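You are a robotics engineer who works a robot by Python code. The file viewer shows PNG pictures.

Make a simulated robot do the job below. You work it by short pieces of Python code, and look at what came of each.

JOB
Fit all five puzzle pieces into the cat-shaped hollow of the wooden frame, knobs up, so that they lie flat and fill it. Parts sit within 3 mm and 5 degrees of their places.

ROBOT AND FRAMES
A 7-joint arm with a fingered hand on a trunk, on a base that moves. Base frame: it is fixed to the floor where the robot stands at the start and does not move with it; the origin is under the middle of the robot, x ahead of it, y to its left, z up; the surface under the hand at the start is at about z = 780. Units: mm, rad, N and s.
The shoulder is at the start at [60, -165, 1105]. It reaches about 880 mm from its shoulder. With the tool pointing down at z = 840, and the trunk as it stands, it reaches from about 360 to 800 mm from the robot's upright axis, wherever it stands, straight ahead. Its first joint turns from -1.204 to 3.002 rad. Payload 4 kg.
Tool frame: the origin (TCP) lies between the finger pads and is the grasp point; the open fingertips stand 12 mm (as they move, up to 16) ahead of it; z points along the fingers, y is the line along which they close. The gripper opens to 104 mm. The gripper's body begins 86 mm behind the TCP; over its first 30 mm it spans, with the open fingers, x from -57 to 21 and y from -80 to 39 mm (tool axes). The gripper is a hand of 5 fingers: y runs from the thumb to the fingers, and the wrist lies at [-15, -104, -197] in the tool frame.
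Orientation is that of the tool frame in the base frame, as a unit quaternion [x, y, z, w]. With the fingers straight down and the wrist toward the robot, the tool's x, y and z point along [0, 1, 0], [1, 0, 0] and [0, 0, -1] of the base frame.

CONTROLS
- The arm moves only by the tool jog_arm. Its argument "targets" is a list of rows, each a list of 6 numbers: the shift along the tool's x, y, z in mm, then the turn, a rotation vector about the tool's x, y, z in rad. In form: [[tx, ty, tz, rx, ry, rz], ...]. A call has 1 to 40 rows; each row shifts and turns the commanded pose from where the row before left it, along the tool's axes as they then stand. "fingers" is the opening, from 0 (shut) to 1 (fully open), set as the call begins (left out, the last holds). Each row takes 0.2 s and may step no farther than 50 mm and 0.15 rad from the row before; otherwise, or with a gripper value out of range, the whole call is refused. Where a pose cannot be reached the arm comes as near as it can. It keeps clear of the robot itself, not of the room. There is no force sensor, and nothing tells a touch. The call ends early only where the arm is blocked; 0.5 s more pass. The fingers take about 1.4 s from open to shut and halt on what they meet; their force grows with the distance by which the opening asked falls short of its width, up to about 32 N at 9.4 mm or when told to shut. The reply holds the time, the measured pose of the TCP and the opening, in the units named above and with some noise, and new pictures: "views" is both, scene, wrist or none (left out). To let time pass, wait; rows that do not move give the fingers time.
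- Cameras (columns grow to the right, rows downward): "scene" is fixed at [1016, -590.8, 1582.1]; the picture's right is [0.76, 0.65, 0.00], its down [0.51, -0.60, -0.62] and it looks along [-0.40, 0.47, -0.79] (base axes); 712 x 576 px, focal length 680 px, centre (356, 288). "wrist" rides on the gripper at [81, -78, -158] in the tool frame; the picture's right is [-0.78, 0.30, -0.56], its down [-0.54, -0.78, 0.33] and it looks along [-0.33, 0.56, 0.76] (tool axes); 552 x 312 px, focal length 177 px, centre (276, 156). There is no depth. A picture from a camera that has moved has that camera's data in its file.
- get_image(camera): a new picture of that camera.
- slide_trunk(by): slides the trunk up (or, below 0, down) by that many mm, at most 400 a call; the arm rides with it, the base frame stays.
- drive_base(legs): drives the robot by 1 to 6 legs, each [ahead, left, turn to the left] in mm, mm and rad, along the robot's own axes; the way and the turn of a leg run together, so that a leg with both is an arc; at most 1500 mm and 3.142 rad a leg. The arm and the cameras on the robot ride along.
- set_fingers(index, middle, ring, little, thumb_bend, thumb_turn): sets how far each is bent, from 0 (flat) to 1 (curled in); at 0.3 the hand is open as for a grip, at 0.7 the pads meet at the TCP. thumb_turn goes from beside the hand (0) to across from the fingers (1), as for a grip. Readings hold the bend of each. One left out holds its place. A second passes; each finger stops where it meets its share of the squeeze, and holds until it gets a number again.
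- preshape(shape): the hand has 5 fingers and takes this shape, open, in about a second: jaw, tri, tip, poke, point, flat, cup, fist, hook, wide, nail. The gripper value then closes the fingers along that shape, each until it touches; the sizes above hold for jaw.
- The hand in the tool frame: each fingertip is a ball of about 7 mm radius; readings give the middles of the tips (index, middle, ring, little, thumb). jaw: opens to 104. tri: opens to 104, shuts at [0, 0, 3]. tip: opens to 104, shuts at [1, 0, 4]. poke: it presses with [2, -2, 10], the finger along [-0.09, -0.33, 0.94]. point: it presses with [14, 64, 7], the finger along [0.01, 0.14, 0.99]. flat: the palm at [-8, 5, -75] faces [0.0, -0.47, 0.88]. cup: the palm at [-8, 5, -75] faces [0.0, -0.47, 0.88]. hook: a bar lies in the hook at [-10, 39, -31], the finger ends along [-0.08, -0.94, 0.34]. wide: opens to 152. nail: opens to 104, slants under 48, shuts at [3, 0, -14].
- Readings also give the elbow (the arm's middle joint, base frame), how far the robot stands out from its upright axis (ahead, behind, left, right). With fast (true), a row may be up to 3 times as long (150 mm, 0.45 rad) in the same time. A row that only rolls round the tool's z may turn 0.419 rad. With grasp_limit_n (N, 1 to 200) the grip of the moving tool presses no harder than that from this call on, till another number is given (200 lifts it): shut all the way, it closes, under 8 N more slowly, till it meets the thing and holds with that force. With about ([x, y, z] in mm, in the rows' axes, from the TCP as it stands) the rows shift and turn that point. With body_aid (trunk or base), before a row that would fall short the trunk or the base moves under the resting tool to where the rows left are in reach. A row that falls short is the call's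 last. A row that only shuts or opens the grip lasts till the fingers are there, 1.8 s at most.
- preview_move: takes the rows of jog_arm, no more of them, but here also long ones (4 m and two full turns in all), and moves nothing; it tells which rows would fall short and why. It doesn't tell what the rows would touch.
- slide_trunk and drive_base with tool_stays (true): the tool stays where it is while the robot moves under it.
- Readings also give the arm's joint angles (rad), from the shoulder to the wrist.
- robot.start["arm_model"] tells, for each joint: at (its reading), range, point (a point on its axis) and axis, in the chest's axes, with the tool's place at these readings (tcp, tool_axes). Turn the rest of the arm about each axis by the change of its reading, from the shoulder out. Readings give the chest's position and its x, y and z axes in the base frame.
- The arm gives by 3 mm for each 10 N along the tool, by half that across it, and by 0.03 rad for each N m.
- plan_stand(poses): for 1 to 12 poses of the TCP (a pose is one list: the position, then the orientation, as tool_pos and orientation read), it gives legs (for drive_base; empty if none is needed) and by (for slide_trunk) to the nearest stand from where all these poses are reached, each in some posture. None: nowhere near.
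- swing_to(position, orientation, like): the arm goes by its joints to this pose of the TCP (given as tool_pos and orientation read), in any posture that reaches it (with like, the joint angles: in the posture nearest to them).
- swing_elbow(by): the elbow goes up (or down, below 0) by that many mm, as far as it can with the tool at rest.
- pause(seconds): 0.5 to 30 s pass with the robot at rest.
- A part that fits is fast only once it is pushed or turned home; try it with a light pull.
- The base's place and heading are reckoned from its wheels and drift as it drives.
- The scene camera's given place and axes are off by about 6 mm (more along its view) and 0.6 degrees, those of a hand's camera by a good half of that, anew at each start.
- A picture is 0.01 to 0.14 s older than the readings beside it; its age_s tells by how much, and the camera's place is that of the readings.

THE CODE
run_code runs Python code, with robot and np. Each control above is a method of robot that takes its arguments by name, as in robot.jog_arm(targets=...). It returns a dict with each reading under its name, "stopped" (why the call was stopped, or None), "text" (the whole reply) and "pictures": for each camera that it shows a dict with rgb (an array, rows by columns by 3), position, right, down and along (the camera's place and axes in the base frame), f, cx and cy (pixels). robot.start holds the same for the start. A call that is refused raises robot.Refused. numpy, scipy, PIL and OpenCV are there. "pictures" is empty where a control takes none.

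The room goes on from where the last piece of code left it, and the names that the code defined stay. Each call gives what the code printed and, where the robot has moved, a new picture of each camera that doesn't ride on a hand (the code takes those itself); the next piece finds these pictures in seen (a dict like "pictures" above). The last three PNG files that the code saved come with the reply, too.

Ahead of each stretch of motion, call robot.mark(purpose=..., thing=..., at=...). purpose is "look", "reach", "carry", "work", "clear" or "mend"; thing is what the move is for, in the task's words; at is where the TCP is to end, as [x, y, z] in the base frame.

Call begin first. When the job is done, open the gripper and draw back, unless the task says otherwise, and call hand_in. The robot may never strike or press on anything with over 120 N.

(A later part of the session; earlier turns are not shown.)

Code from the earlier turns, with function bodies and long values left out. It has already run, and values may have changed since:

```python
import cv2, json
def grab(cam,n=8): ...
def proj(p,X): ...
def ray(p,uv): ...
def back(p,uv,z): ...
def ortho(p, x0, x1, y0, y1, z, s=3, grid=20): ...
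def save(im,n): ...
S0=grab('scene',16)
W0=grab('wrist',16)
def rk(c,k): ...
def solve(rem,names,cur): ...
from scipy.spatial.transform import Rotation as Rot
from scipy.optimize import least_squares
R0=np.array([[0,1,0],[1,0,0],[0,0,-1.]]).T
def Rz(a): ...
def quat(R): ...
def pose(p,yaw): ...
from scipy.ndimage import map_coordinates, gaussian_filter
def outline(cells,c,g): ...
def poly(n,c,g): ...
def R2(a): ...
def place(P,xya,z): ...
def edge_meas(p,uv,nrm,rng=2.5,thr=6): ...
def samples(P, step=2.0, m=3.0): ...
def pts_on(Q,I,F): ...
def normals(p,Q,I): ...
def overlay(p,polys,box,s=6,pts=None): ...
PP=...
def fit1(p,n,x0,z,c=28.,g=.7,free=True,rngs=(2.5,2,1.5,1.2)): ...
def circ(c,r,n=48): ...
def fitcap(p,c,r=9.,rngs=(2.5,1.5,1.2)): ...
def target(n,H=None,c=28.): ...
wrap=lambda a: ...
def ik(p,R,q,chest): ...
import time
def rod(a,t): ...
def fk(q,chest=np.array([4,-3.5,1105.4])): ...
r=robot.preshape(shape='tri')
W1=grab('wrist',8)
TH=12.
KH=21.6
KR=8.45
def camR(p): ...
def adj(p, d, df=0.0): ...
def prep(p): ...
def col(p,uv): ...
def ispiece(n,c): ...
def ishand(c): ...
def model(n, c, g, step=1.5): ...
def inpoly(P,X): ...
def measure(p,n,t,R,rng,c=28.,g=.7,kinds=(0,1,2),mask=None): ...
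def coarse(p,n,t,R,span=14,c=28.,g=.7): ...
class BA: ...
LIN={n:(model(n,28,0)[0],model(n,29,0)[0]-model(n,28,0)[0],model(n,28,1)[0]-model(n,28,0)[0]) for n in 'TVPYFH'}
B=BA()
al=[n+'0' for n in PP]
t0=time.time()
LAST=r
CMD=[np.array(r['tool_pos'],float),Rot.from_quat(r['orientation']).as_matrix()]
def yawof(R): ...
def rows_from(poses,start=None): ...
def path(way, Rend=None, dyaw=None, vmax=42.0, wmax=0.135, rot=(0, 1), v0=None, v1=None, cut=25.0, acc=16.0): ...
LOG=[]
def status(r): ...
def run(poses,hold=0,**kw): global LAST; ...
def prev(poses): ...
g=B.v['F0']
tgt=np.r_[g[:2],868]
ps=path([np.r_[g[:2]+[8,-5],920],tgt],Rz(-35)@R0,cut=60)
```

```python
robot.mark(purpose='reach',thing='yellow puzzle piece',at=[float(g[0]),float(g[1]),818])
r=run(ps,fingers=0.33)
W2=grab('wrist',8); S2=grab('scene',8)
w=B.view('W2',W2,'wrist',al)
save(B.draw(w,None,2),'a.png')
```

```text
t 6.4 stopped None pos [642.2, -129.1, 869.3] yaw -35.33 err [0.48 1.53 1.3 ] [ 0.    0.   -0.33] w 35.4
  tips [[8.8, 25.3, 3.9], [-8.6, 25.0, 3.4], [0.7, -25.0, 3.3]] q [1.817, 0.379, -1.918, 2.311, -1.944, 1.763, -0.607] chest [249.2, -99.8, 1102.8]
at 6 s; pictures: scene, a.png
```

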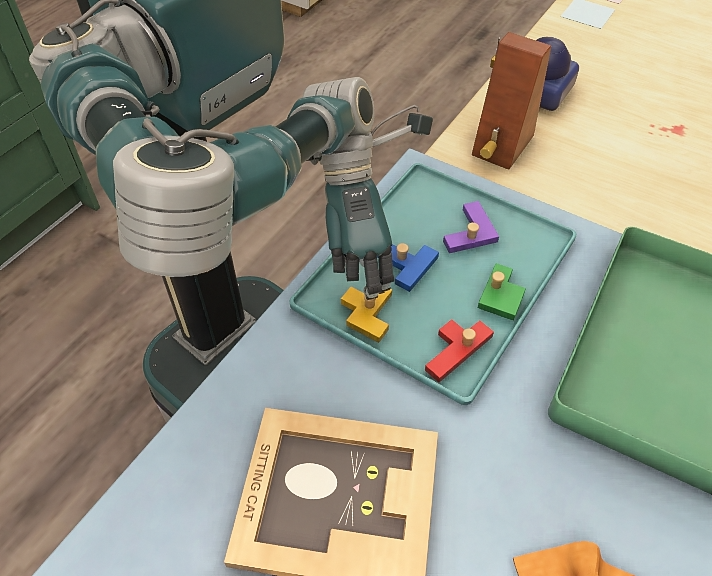

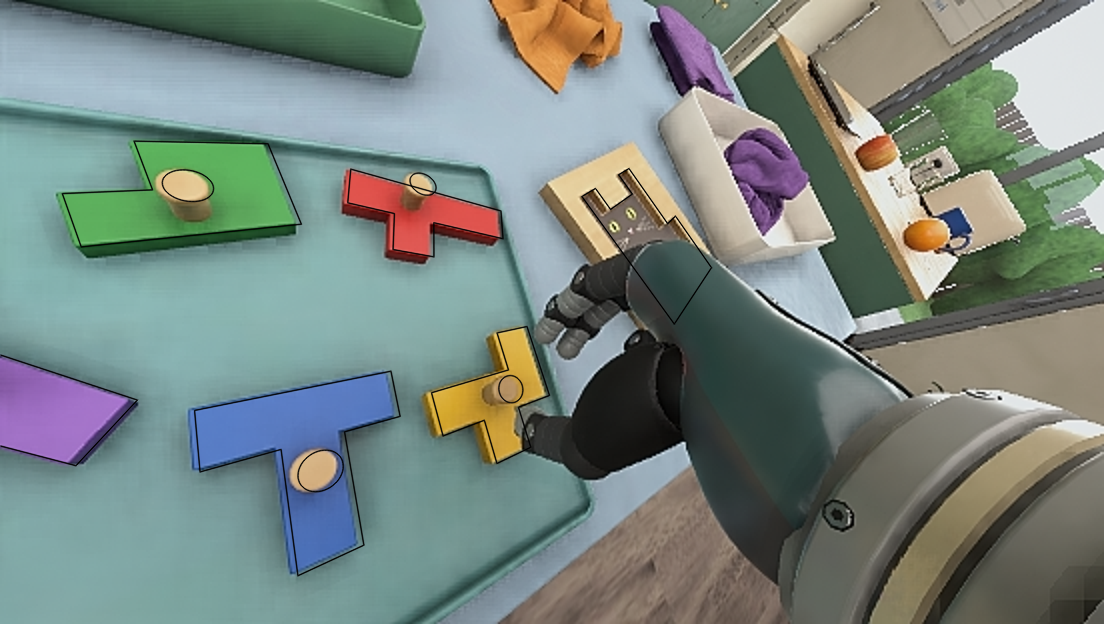

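```python
w['objs']=al[:5]
B.meas(w,1.5,span=5); B.solve(fs=1.5)
for rng in (1.5,1.2):
    for w_ in B.views: B.meas(w_,rng)
    B.solve()
B.report()
def tipcirc(q,r,rad=7):
    Rm=Rot.from_quat(r['orientation']).as_matrix(); out=[]
    for i in (0,1,4):
        c=np.array(r['tool_pos'])+Rm@np.array(r['fingertips'][i]); d=c-q['position']; d/=np.linalg.norm(d)
        a=np.cross(d,[0,0,1]); a/=np.linalg.norm(a); b=np.cross(d,a); t=np.arange(24)*2*np.pi/24
        out.append(c+rad*(np.cos(t)[:,None]*a+np.sin(t)[:,None]*b))
    return out
save(B.draw(w,(190,130,330,250),8,extra=tipcirc(B.cam(w),r)),'a.png')
qs=adj(S2,B.v['sc'],B.v['df'][0])
save(overlay(qs,tipcirc(qs,r),(325,240,425,345),10),'b.png')
save(B.draw(w,(0,50,300,312),4),'c.png')
```

```text
sc [-2.841 -2.767  3.502  0.005 -0.    -0.006] +- [3.08  2.403 3.02  0.001 0.003 0.004]
wc [ 1.141 -1.431  5.187 -0.005 -0.003 -0.   ] +- [1.847 1.567 2.388 0.003 0.002 0.004]
df [0.0015 0.0034] +- [0.002 0.002]
odo [ 0.263  0.242 -0.187] +- [1.243 1.937 0.138]
c [27.839] +- [0.061]
g [ 0.614 -0.22 ] +- [0.032 0.074]
zt [802.403] +- [2.657]
zH [800.952] +- [2.674]
T0 [622.541 -29.129 -84.372] +- [1.472 1.633 0.273]
V0 [ 677.552   75.428 -122.315] +- [1.531 1.598 0.282]
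P0 [760.733  18.176 -73.802] +- [1.441 1.525 0.283]
Y0 [786.81  -92.268 -96.676] +- [1.439 1.494 0.269]
F0 [ 644.168 -130.469  -81.947] +- [1.517 1.597 0.273]
H0 [ 705.148 -357.345  -57.969] +- [2.057 1.607 0.261]
W0 [-0.102  0.057  0.138 -0.001 -0.    -0.001] +- [0.39  0.395 0.382 0.002 0.002 0.002]
W1 [-0.183 -0.006  0.237 -0.001 -0.001  0.001] +- [0.377 0.388 0.365 0.002 0.002 0.001]
W2 [ 0.313 -0.088 -0.308  0.002  0.001 -0.001] +- [0.383 0.389 0.372 0.001 0.002 0.001]
S0 {'T0': (312, 0.16), 'V0': (296, 0.18), 'P0': (210, 0.17), 'Y0': (312, 0.13), 'F0': (308, 0.14), 'H0': (326, 0.17)}
W0 {'T0': (167, 0.11), 'V0': (156, 0.11), 'P0': (178, 0.14), 'Y0': (196, 0.09), 'F0': (90, 0.12)}
W1 {'T0': (168, 0.34), 'V0': (117, 0.21), 'P0': (112, 0.2), 'Y0': (130, 0.12), 'F0': (171, 0.12), 'H0': (189, 0.15)}
W2 {'T0': (192, 0.41), 'V0': (49, 0.35), 'P0': (247, 0.24), 'Y0': (242, 0.14), 'F0': (230, 0.14)}
at 6 s; pictures: a.png, b.png, c.png
```

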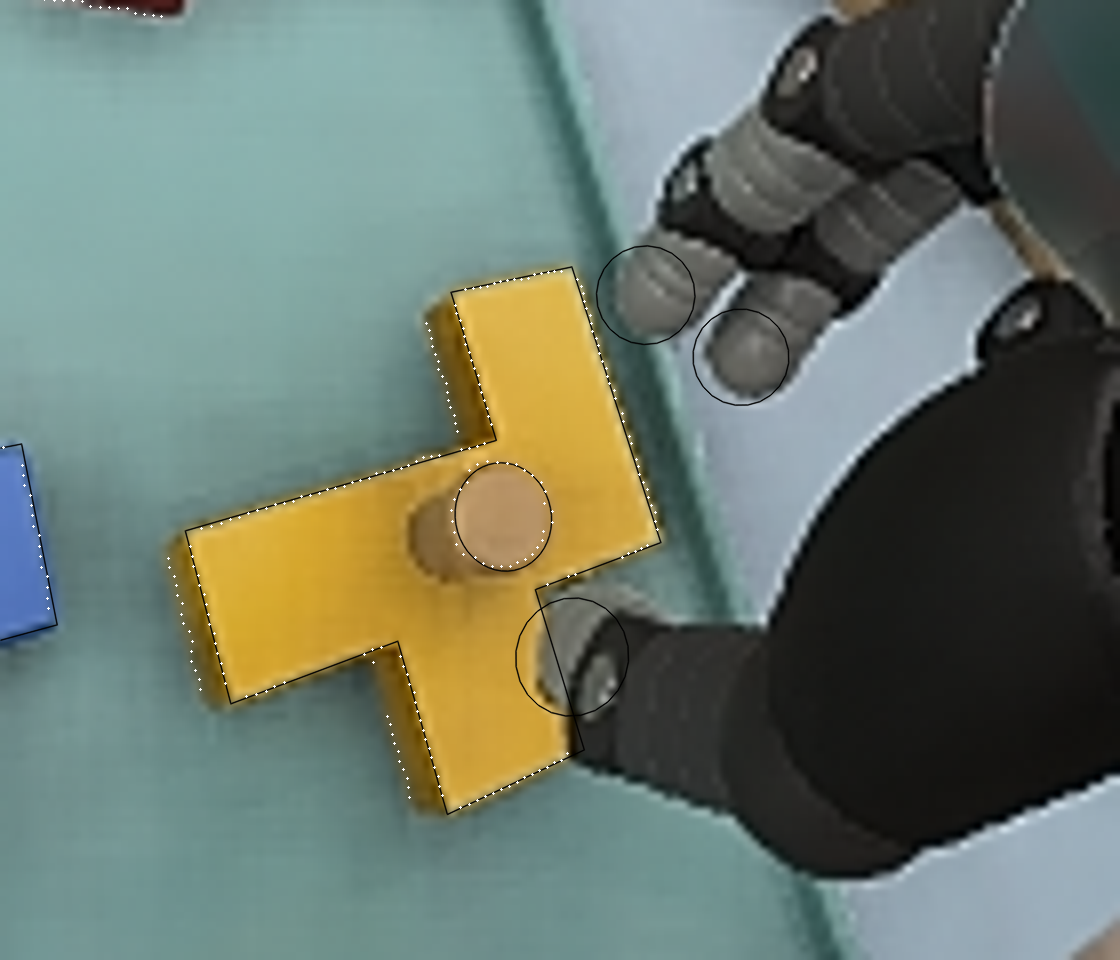

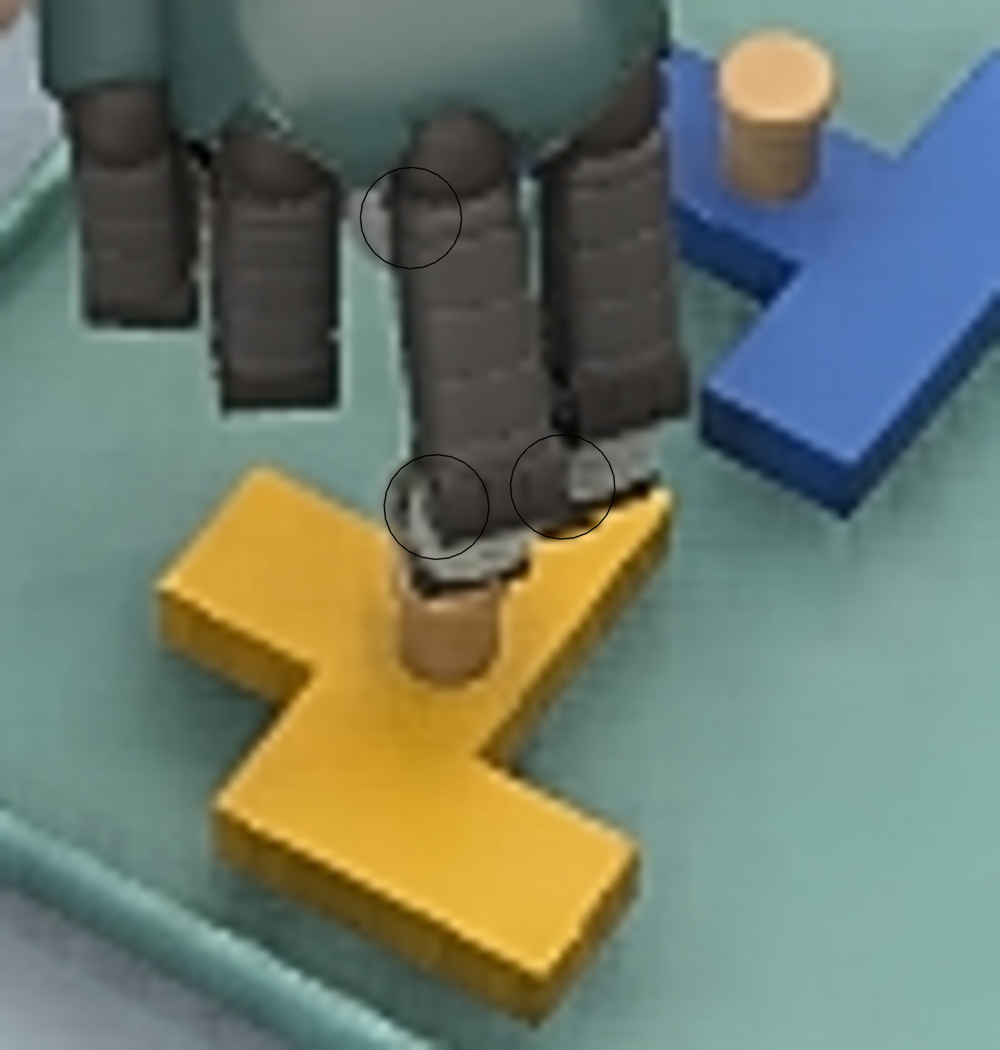

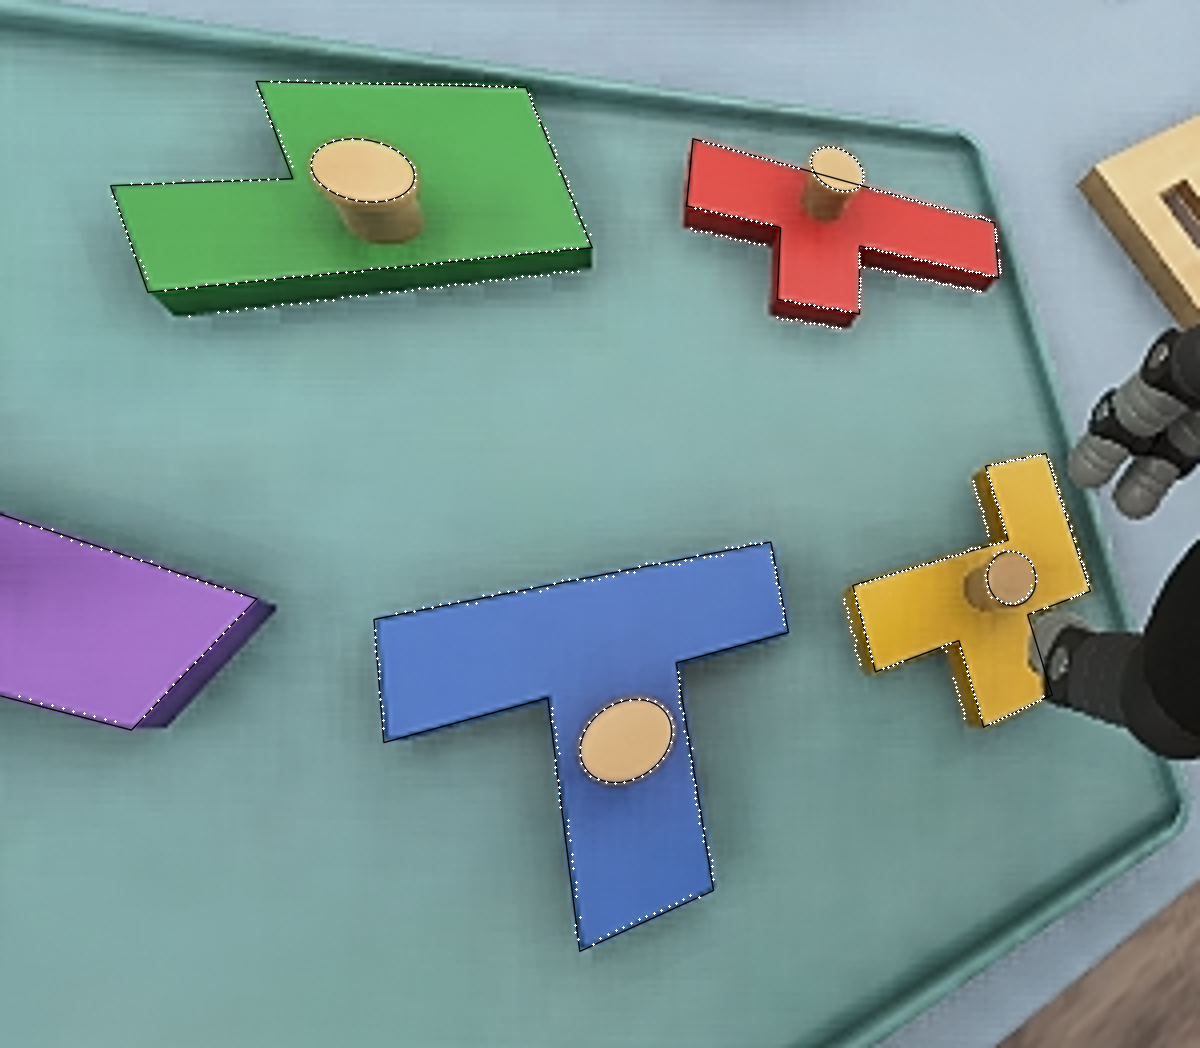

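```python
def err(): return np.array(LAST['tool_pos'])-CMD[0]
Rg=CMD[1].copy(); g=B.v['F0']
des=np.r_[g[:2],815.]+Rg@np.array([.6,-1.5,0])
ps=path([np.r_[(des-err())[:2],845],des-err()],vmax=18,v1=6,cut=12)
r=run(ps)
W3=grab('wrist',8); S3=grab('scene',8)
w=B.view('W3',W3,'wrist',al[:5])
B.meas(w,1.5,span=4); B.solve(fs=1.5)
for rng in (1.2,):
    for w_ in B.views: B.meas(w_,rng)
    B.solve()
B.report()
save(B.draw(w,(200,130,340,250),8,extra=tipcirc(B.cam(w),r)),'a.png')
qs=adj(S3,B.v['sc'],B.v['df'][0])
save(overlay(qs,tipcirc(qs,r),(325,250,425,345),10),'b.png')
```

```text
t 7.7 stopped None pos [641.1, -130.9, 815.0] yaw -35.33 err [-1.71 -0.25  1.3 ] [ 0.    0.   -0.33] w 35.4
  tips [[8.8, 25.3, 3.9], [-9.3, 24.4, 4.3], [0.7, -25.0, 3.3]] q [1.709, 0.344, -2.026, 2.274, -2.091, 1.728, -0.55] chest [249.3, -99.8, 1102.9]
sc [-3.102 -1.44   3.501  0.005  0.    -0.006] +- [3.028 2.337 2.909 0.001 0.003 0.004]
wc [ 1.423 -1.779  5.502 -0.005 -0.002 -0.   ] +- [1.821 1.503 2.345 0.003 0.002 0.003]
df [0.0017 0.0038] +- [0.002 0.002]
odo [ 0.758  0.284 -0.193] +- [1.204 1.896 0.133]
c [27.831] +- [0.049]
g [ 0.602 -0.197] +- [0.028 0.072]
zt [801.92] +- [2.618]
zH [800.696] +- [2.633]
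T0 [623.569 -29.805 -84.417] +- [1.37  1.561 0.264]
V0 [ 678.504   74.772 -122.377] +- [1.428 1.503 0.278]
P0 [761.631  17.456 -73.833] +- [1.343 1.433 0.269]
Y0 [787.673 -92.947 -96.634] +- [1.357 1.413 0.264]
F0 [ 645.095 -131.084  -81.941] +- [1.433 1.527 0.27 ]
H0 [ 706.043 -358.     -57.987] +- [2.01  1.512 0.259]
W0 [-0.17   0.094  0.236 -0.002 -0.001 -0.001] +- [0.389 0.395 0.38  0.002 0.002 0.002]
W1 [-0.395  0.089  0.507 -0.001 -0.001  0.001] +- [0.374 0.386 0.36  0.001 0.002 0.001]
W2 [-0.085 -0.38   0.291  0.002  0.    -0.001] +- [0.297 0.313 0.276 0.001 0.001 0.001]
W3 [ 0.686  0.152 -0.962  0.001  0.002 -0.   ] +- [0.305 0.314 0.296 0.001 0.001 0.001]
S0 {'T0': (312, 0.15), 'V0': (294, 0.18), 'P0': (210, 0.16), 'Y0': (312, 0.14), 'F0': (308, 0.13), 'H0': (326, 0.17)}
W0 {'T0': (167, 0.11), 'V0': (156, 0.11), 'P0': (176, 0.15), 'Y0': (197, 0.09), 'F0': (90, 0.13)}
W1 {'T0': (169, 0.35), 'V0': (117, 0.2), 'P0': (112, 0.22), 'Y0': (129, 0.14), 'F0': (171, 0.12), 'H0': (189, 0.15)}
W2 {'T0': (196, 0.43), 'V0': (49, 0.29), 'P0': (247, 0.24), 'Y0': (242, 0.13), 'F0': (230, 0.13)}
W3 {'T0': (197, 0.47), 'V0': (18, 0.16), 'P0': (222, 0.22), 'Y0': (246, 0.16), 'F0': (122, 0.16)}
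at 8 s; pictures: scene, a.png, b.png
```

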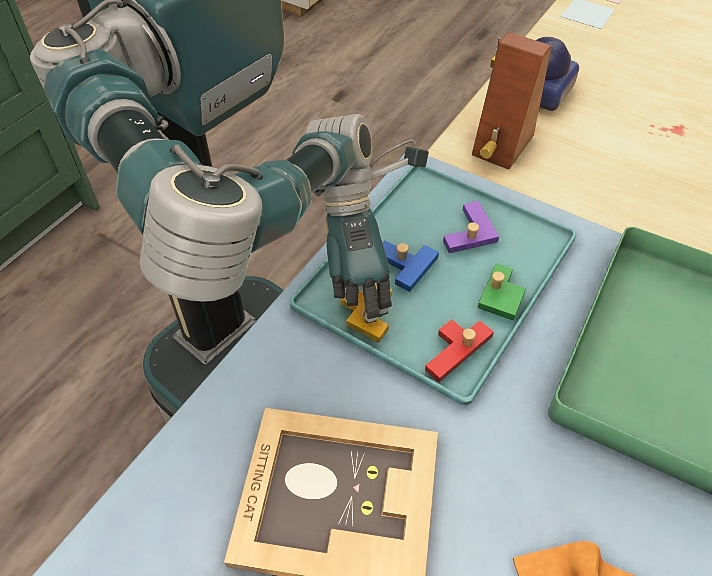

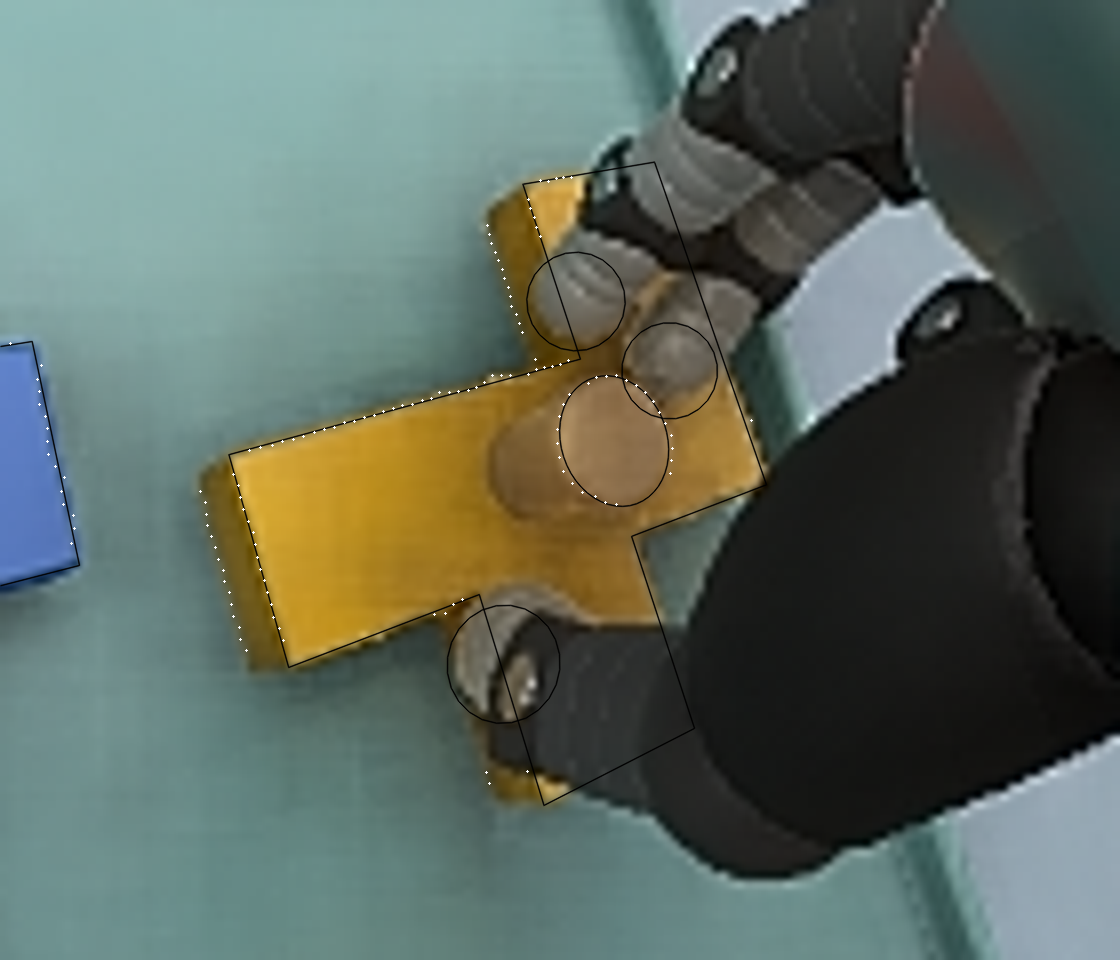

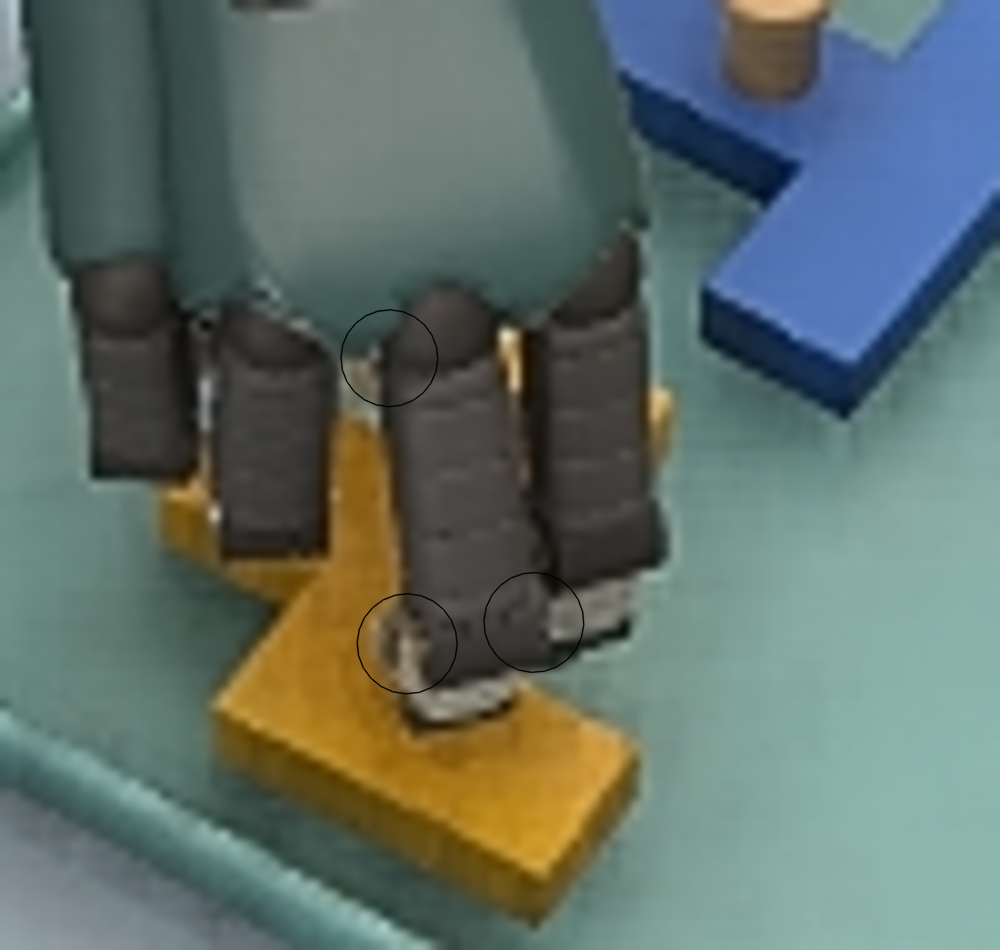

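```python
def TR(r): return np.array(r['tool_pos'],float),Rot.from_quat(r['orientation']).as_matrix()
for p,rr in ((W0,robot.start),(W2,LOG[0][2]),(W3,LOG[1][2])):
    t,R=TR(rr); print((R.T@(p['position']-t)).round(2),Rot.from_matrix(R.T@camR(p)).as_rotvec().round(4))
    print(' fk diff',(fk(np.array(rr['joint angles']),np.zeros(3))[0]@np.array(rr['chest axes'])+np.array(rr['chest position'])-t).round(2))
MT=np.mean([TR(rr)[1].T@(p['position']-TR(rr)[0]) for p,rr in ((W0,robot.start),(W2,LOG[0][2]),(W3,LOG[1][2]))],0)
MR=Rot.from_matrix([TR(rr)[1].T@camR(p) for p,rr in ((W0,robot.start),(W2,LOG[0][2]),(W3,LOG[1][2]))]).mean().as_matrix()
def toolof(w):
    # tool pose that the view w implies
    q=adj(w['p'],B.v[w['id']]); Rc=camR(q); R=Rc@MR.T; return q['position']-R@MT,R
for w_ in B.views[-2:]:
    t,R=toolof(w_); print(t.round(2),yawof(R),'knob in tool',(R.T@(B.obj('F0')[0]-t)).round(2))
print(LOG[0][0],LOG[1][0])
```

```text
[  80.84  -77.81 -160.08] [-0.6752  0.6723  2.5065]
 fk diff [-0.57  1.91  1.63]
[  79.83  -79.15 -160.  ] [-0.6722  0.6733  2.5072]
 fk diff [-2.72  2.06  1.8 ]
[  82.15  -78.82 -158.9 ] [-0.6707  0.6706  2.5059]
 fk diff [-1.67  3.53  1.23]
[ 641.99 -129.85  869.59] -35.286006717504904 knob in tool [ 0.73  3.11 67.68]
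[ 641.15 -129.88  815.39] -35.25707099624779 knob in tool [ 1.3   3.91 13.47]
[ 641.72345693 -130.62957158  868.        ] [ 642.80712211 -130.64711695  813.7       ]
at 8 s; pictures: none, as the robot has not moved
```

```python
r=run([(CMD[0]+CMD[1]@np.array([.3,2.,0]),CMD[1])],hold=5,fingers=0.,grasp_limit_n=8)
print(r['bend'])
W4=grab('wrist',8); S4=grab('scene',8)
w=B.view('W4',W4,'wrist',al[:4])
B.meas(w,1.5,span=3); B.solve(['W4'],[w],fs=1.5); B.meas(w,1.2); B.solve(['W4'],[w]); B.report(views=[w])
q=B.cam(w); t,R=B.obj('F0'); Q=poly('F',27.83,.6)
save(overlay(q,[np.c_[Q,0*Q[:,0]]@R.T+t,circ([0,0,KH],KR)@R.T+t]+tipcirc(q,r),(200,130,340,250),8),'a.png')
```

```text
t 9.3 stopped None pos [644.0, -131.2, 814.3] yaw -35.33 err [-0.62  0.35  0.6 ] [ 0.    0.   -0.33] w 7.5
  tips [[9.1, 10.0, 3.7], [-8.2, 7.4, 4.1], [-0.6, -13.8, 2.8]] q [1.71, 0.349, -2.026, 2.272, -2.093, 1.724, -0.557] chest [249.2, -99.7, 1102.8]
[0.67, 0.7, 0.95, 0.97, 0.65, 1.0]
W4 [ 0.003 -0.281 -0.033  0.002  0.004  0.002] +- [0.131 0.192 0.121 0.001 0.001 0.001]
W4 {'T0': (180, 0.39), 'V0': (14, 0.27), 'P0': (218, 0.28), 'Y0': (252, 0.15)}
at 9 s; pictures: scene, a.png
```

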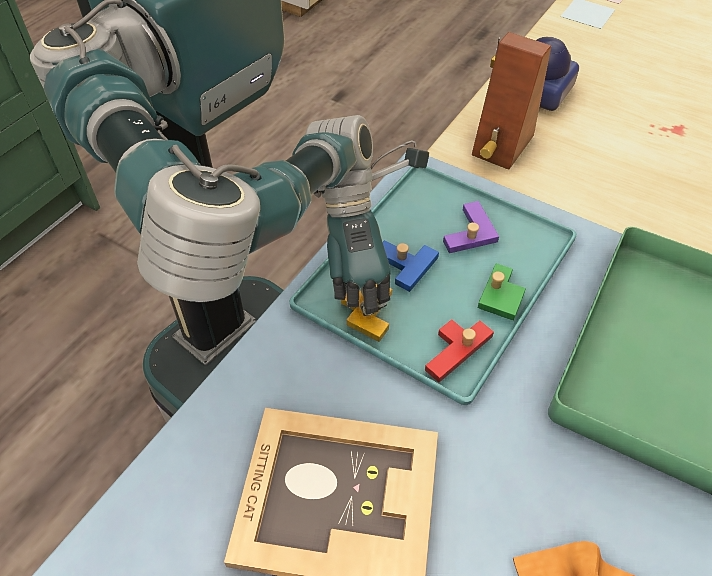

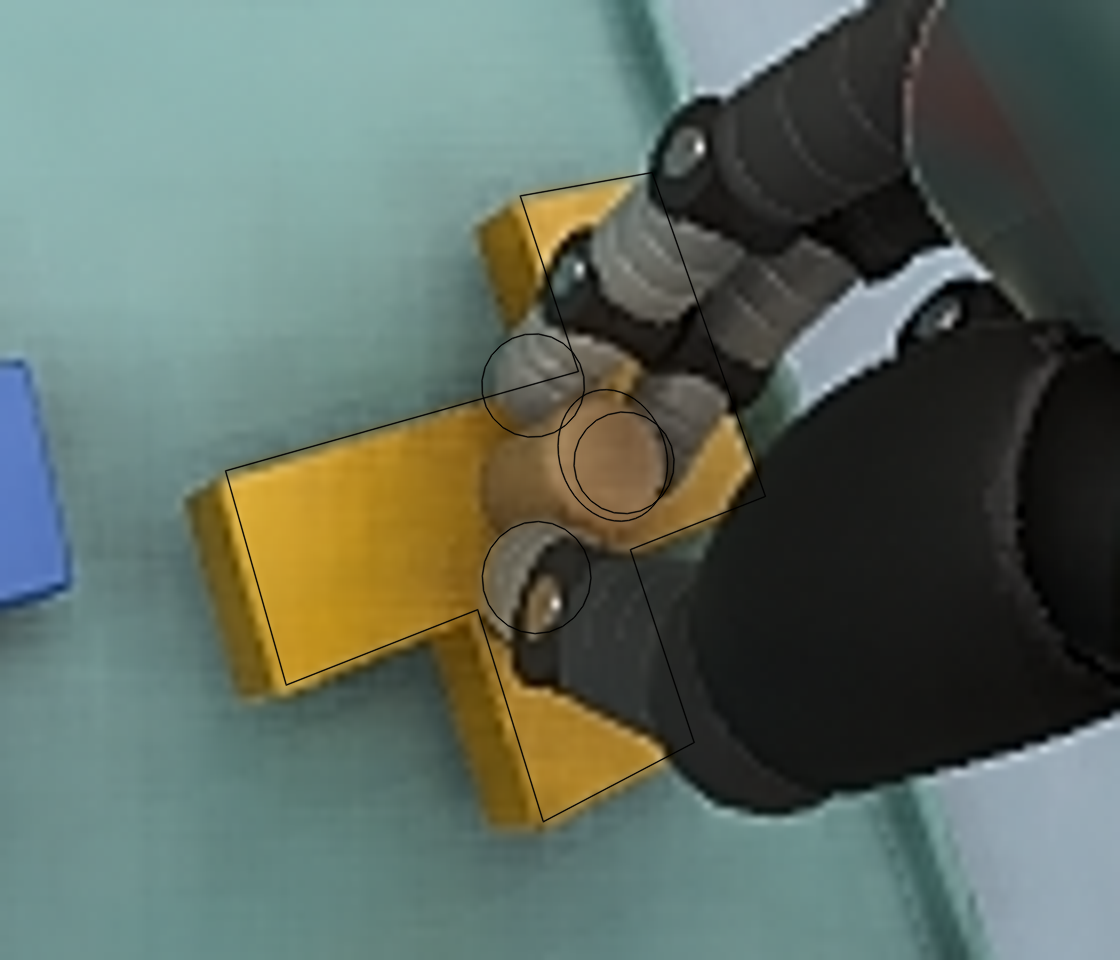

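```python
def add6(k,t,R,sig=(3,3,3,5,5,5)):
    yaw=np.degrees(np.arctan2(R[1,0]-R[0,1],R[0,0]+R[1,1])); rv=np.degrees(Rot.from_matrix(R@Rz(-yaw)).as_rotvec())
    B.add(k,np.r_[t,yaw,rv[:2]],sig)
add6('Fg',*B.obj('F0'),sig=(3,3,1,5,2,2))
w['objs'].append('Fg'); ws=B.view('S4',S4,'scene',['Fg'])
for rng in (2.5,1.5,1.2):
    B.meas(w,rng,keys=['Fg']); B.meas(ws,rng); B.solve(['Fg'],[w,ws])
B.report(views=[w,ws])
def inhand(w,k):
    t,R=toolof(w); tp,Rp=B.obj(k); return R.T@(tp-t),R.T@Rp
IH=inhand(w,'Fg'); print(IH[0].round(2))
save(B.draw(w,(200,130,340,250),8),'a.png'); save(B.draw(ws,(325,260,425,345),10),'b.png')
def tgt3(n,hk='H0'):
    return target(n,B.v[hk],B.v['c'][0])
def tool_for(n,ztop,IH,bias=(0,0),hk='H0',level=True):
    T=tgt3(n,hk); tp=np.r_[T[:2]+R2(B.v[hk][2])@np.array(bias,float),ztop]; R=Rz(T[2])@IH[1].T
    if not level: R=Rz(yawof(R))@R0
    return tp-R@IH[0],R
tp,Rp=tool_for('F',B.v['zH'][0]+12+12,IH,level=False); print(tp,yawof(Rp))
ps=path([CMD[0]+[0,0,55],np.r_[tp[:2],CMD[0][2]+55],tp],Rz(yawof(Rp)+.33)@R0,rot=(.12,.9),v0=8,v1=8,cut=35)
prev(ps)
```

```text
Fg [ 644.204 -129.952  801.402  -81.537    0.141   -0.279] +- [0.084 0.101 0.154 0.147 0.396 0.303]
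W4 {'T0': (180, 0.39), 'V0': (14, 0.27), 'P0': (218, 0.28), 'Y0': (252, 0.15), 'Fg': (133, 0.15)}
S4 {'Fg': (114, 0.13)}
[ 1.23  0.63 14.02]
[ 829.08139432 -347.26258923  838.71753989] -11.84887435552932
10 every row is in reach
fingertips at the last pose, as now bent (base frame): [[839.0, -340.0, 835.0], [832.0, -357.0, 835.0], [815.0, -370.0, 895.0], [812.0, -381.0, 901.0], [813.0, -344.0, 836.0]]
at 9 s; pictures: scene, a.png, b.png
```

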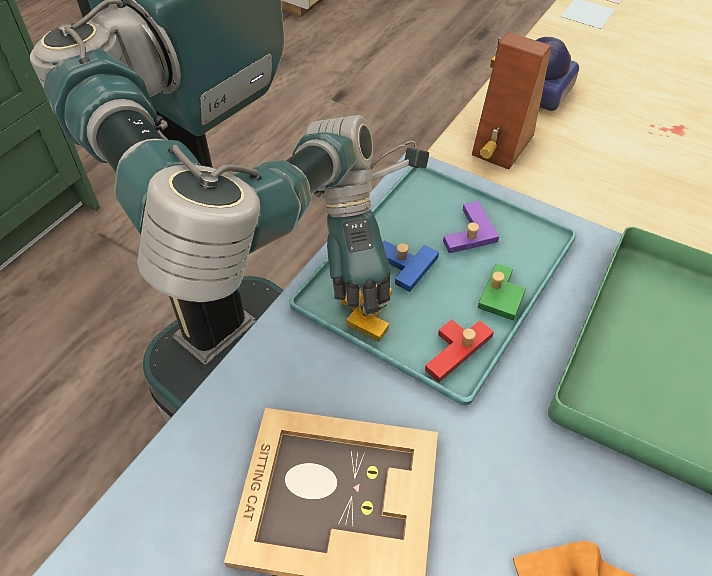

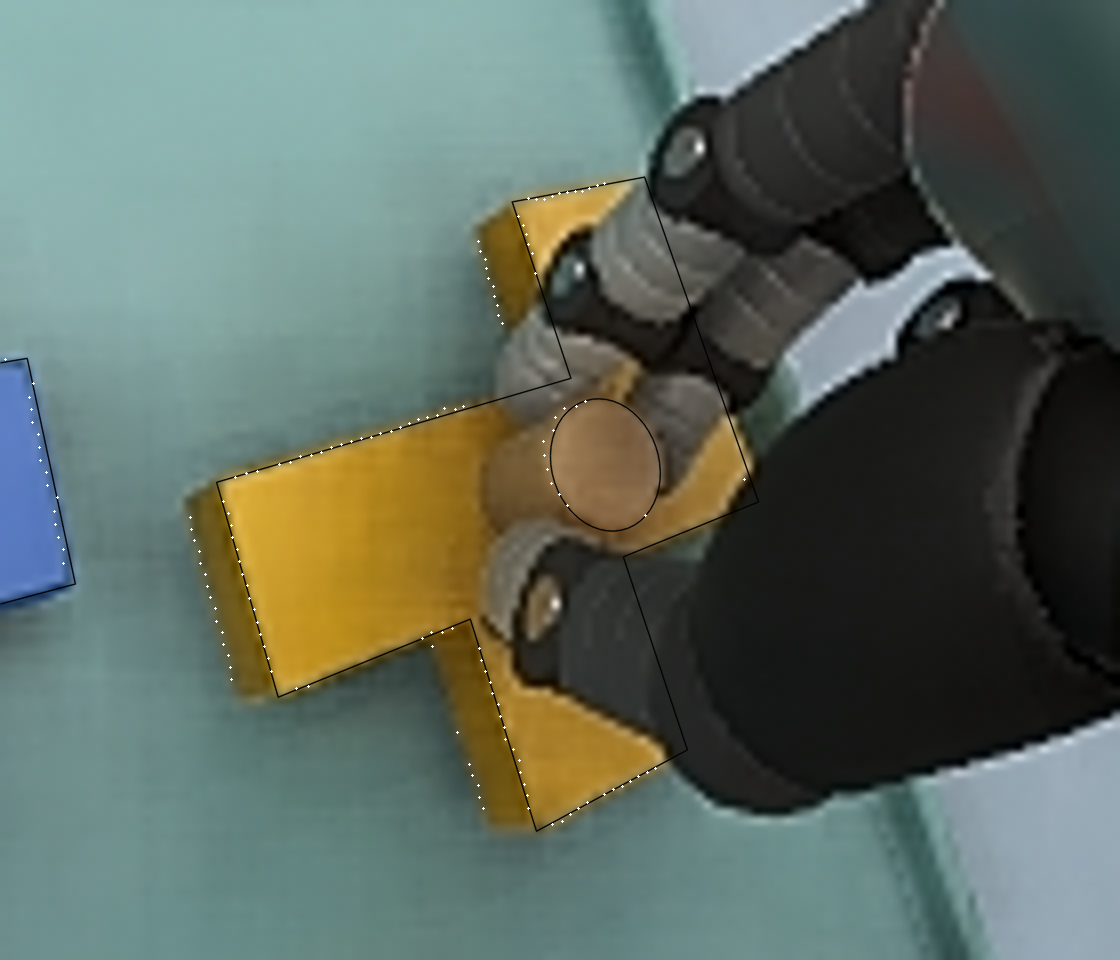

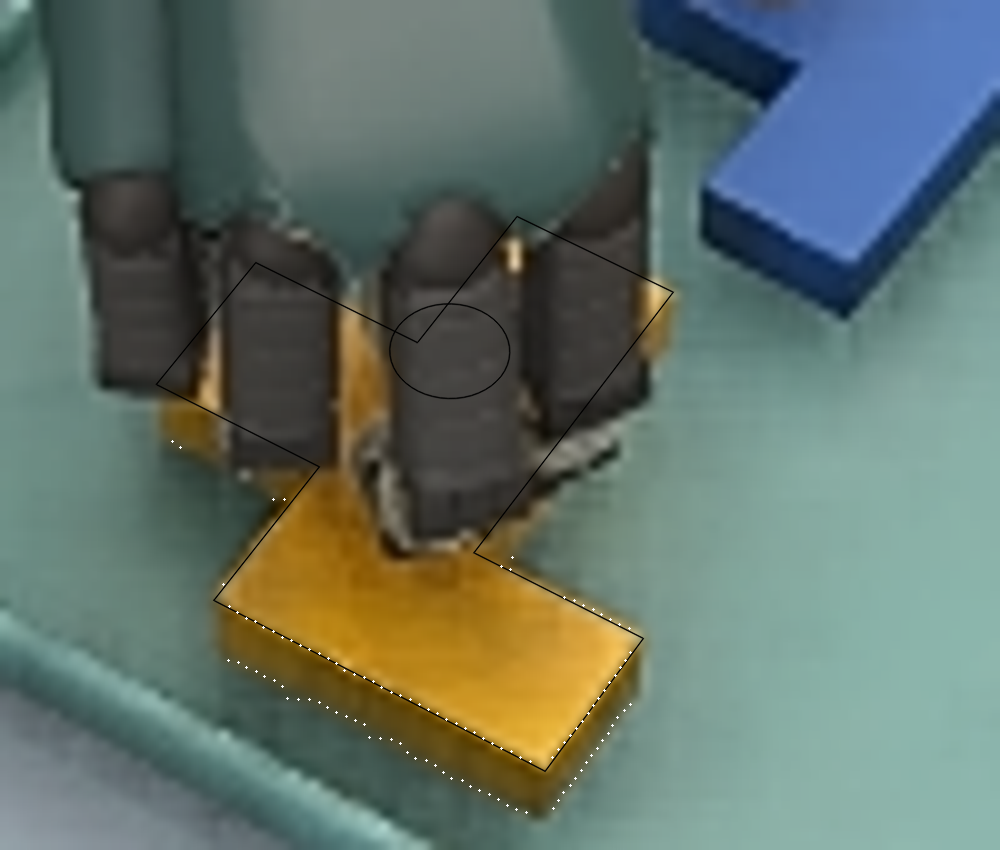

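```python
robot.mark(purpose='carry',thing='yellow puzzle piece',at=[float(tp[0]),float(tp[1]),818])
r=run(ps)
def look(id,objs,held=None,IH=None,n=8,sobjs=None):
    Wn=grab('wrist',n); Sn=grab('scene',n)
    w=B.view('W'+id,Wn,'wrist',objs,sig=(.6,.002)); ws=B.view('S'+id,Sn,'scene',objs if sobjs is None else sobjs)
    return w,ws
w,ws=look('5',['H0'])
t,R=toolof(w); add6('Fh',t+R@IH[0],R@IH[1]); w['objs'].append('Fh'); ws['objs'].append('Fh')
save(B.draw(w,(130,90,350,300),5),'a.png'); save(B.draw(ws,(240,400,445,576),6),'b.png')
```

```text
t 11.8 stopped None pos [827.7, -346.6, 839.5] yaw -11.45 err [-1.38  0.66  0.78] [0.11 0.23 0.07] w 5.2
  tips [[9.1, 10.0, 3.7], [-8.8, 5.5, 3.9], [-0.5, -13.7, 2.7]] q [1.873, 0.998, -2.159, 1.869, -2.185, 0.951, -1.799] chest [250.4, -102.1, 1102.2]
at 12 s; pictures: scene, a.png, b.png
```

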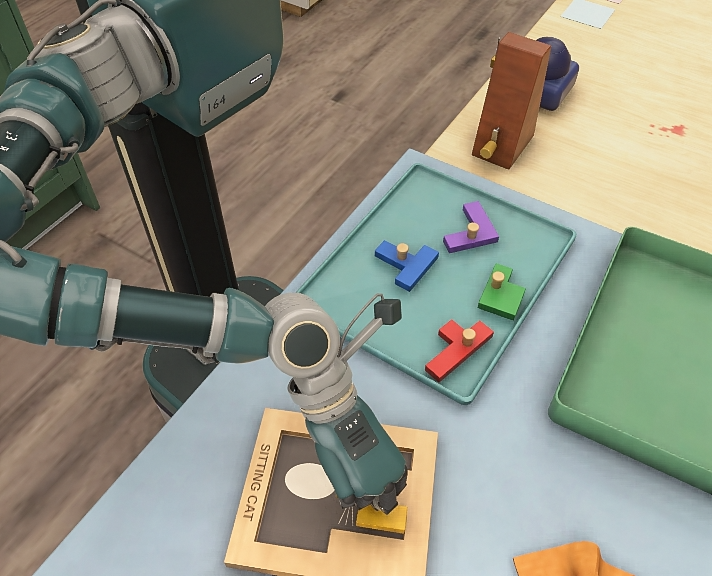

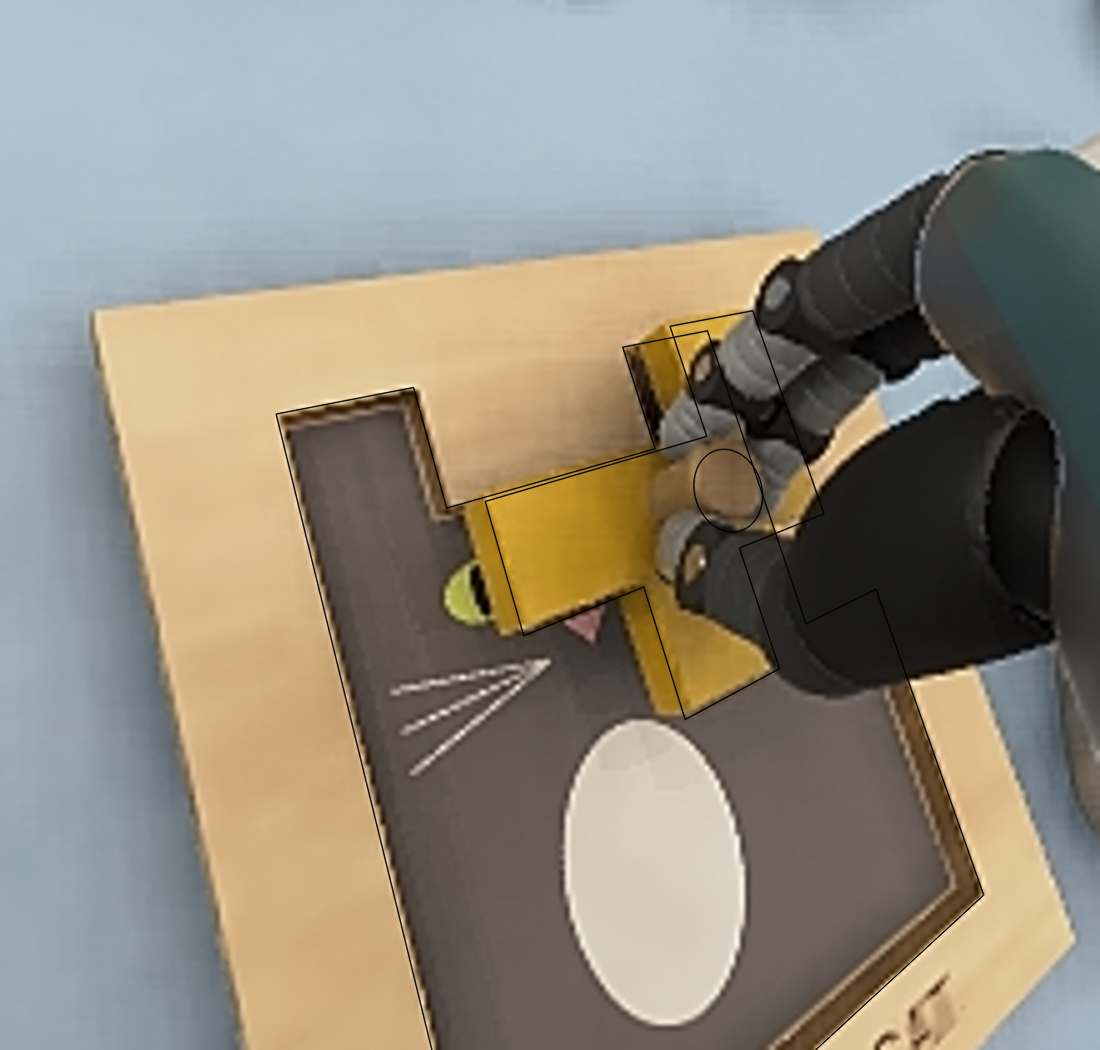

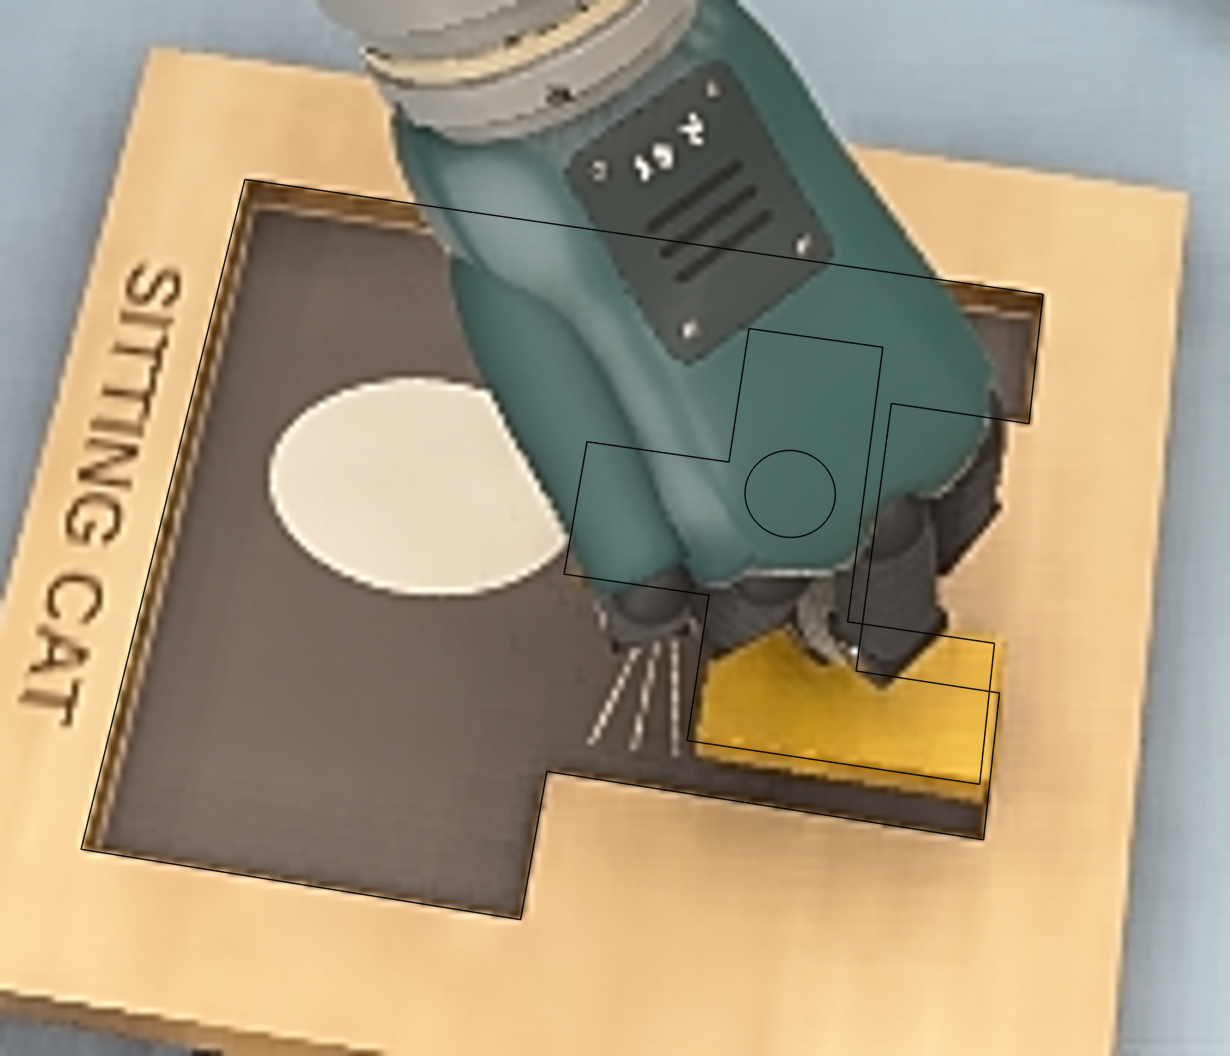

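```python
_model=model
MARG=[28.]
def outer(c): m=MARG[0]; return np.array([[-.5*c-m,-.5*c-m],[4.5*c+m,-.5*c-m],[4.5*c+m,5.5*c+m],[-.5*c-m,5.5*c+m]])
def model(n,c,g,step=1.5):
    X,T,N,K=_model(n,c,g,step)
    if n=='H':
        P=outer(c); I,F=samples(outer(28),4.,4.); X2=pts_on(P,I,F); T2=P[(I+1)%4]-P[I]; T2/=np.linalg.norm(T2,axis=1)[:,None]; z=np.zeros((len(X2),1))
        X=np.r_[X,np.c_[X2,z]];T=np.r_[T,np.c_[T2,z]];N=np.r_[N,np.c_[T2[:,1],-T2[:,0],z]];K=np.r_[K,np.zeros(len(X2),int)]
    return X,T,N,K
nH=len(_model('H',28,0)[0])
for w_ in (B.views[0],w,B.views[2]):
    q=B.cam(w_); t,R=B.obj('H0'); i,m,nr=measure(q,'H',t,R,2.5,B.v['c'][0],B.g('H'))
    X,T,N,K=model('H',B.v['c'][0],B.g('H')); d=(((back(q,m,t[2])-t)@R-X[i])*N[i]).sum(1)
    for nn in ([0,-1],[1,0],[0,1],[-1,0]):
        for nm,sel in (('out',i>=nH),('in',i<nH)):
            s_=sel&((N[i,:2]@nn)>.9)
            if s_.sum(): print(w_['id'],nm,nn,s_.sum(),np.median(d[s_]).round(2),end=' | ')
        print()
```

```text
S0 out [0, -1] 48 -1.14 | S0 in [0, -1] 81 0.04 | 
S0 out [1, 0] 17 -0.58 | S0 in [1, 0] 124 0.0 | 
S0 out [0, 1] 43 -0.32 | 
S0 out [-1, 0] 55 -0.41 | S0 in [-1, 0] 121 -0.01 | 
W5 out [0, -1] 15 -0.94 | W5 in [0, -1] 4 0.65 | 
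W5 out [1, 0] 23 -0.3 | W5 in [1, 0] 91 0.68 | 
W5 out [0, 1] 48 -1.24 | W5 in [0, 1] 51 0.36 | 
W5 in [-1, 0] 57 -0.13 | 
W1 out [0, -1] 48 -0.77 | W1 in [0, -1] 67 0.01 | 
W1 out [1, 0] 25 -0.3 | W1 in [1, 0] 124 0.07 | 
W1 out [0, 1] 48 -0.07 |
at 12 s; pictures: none, as the robot has not moved
```

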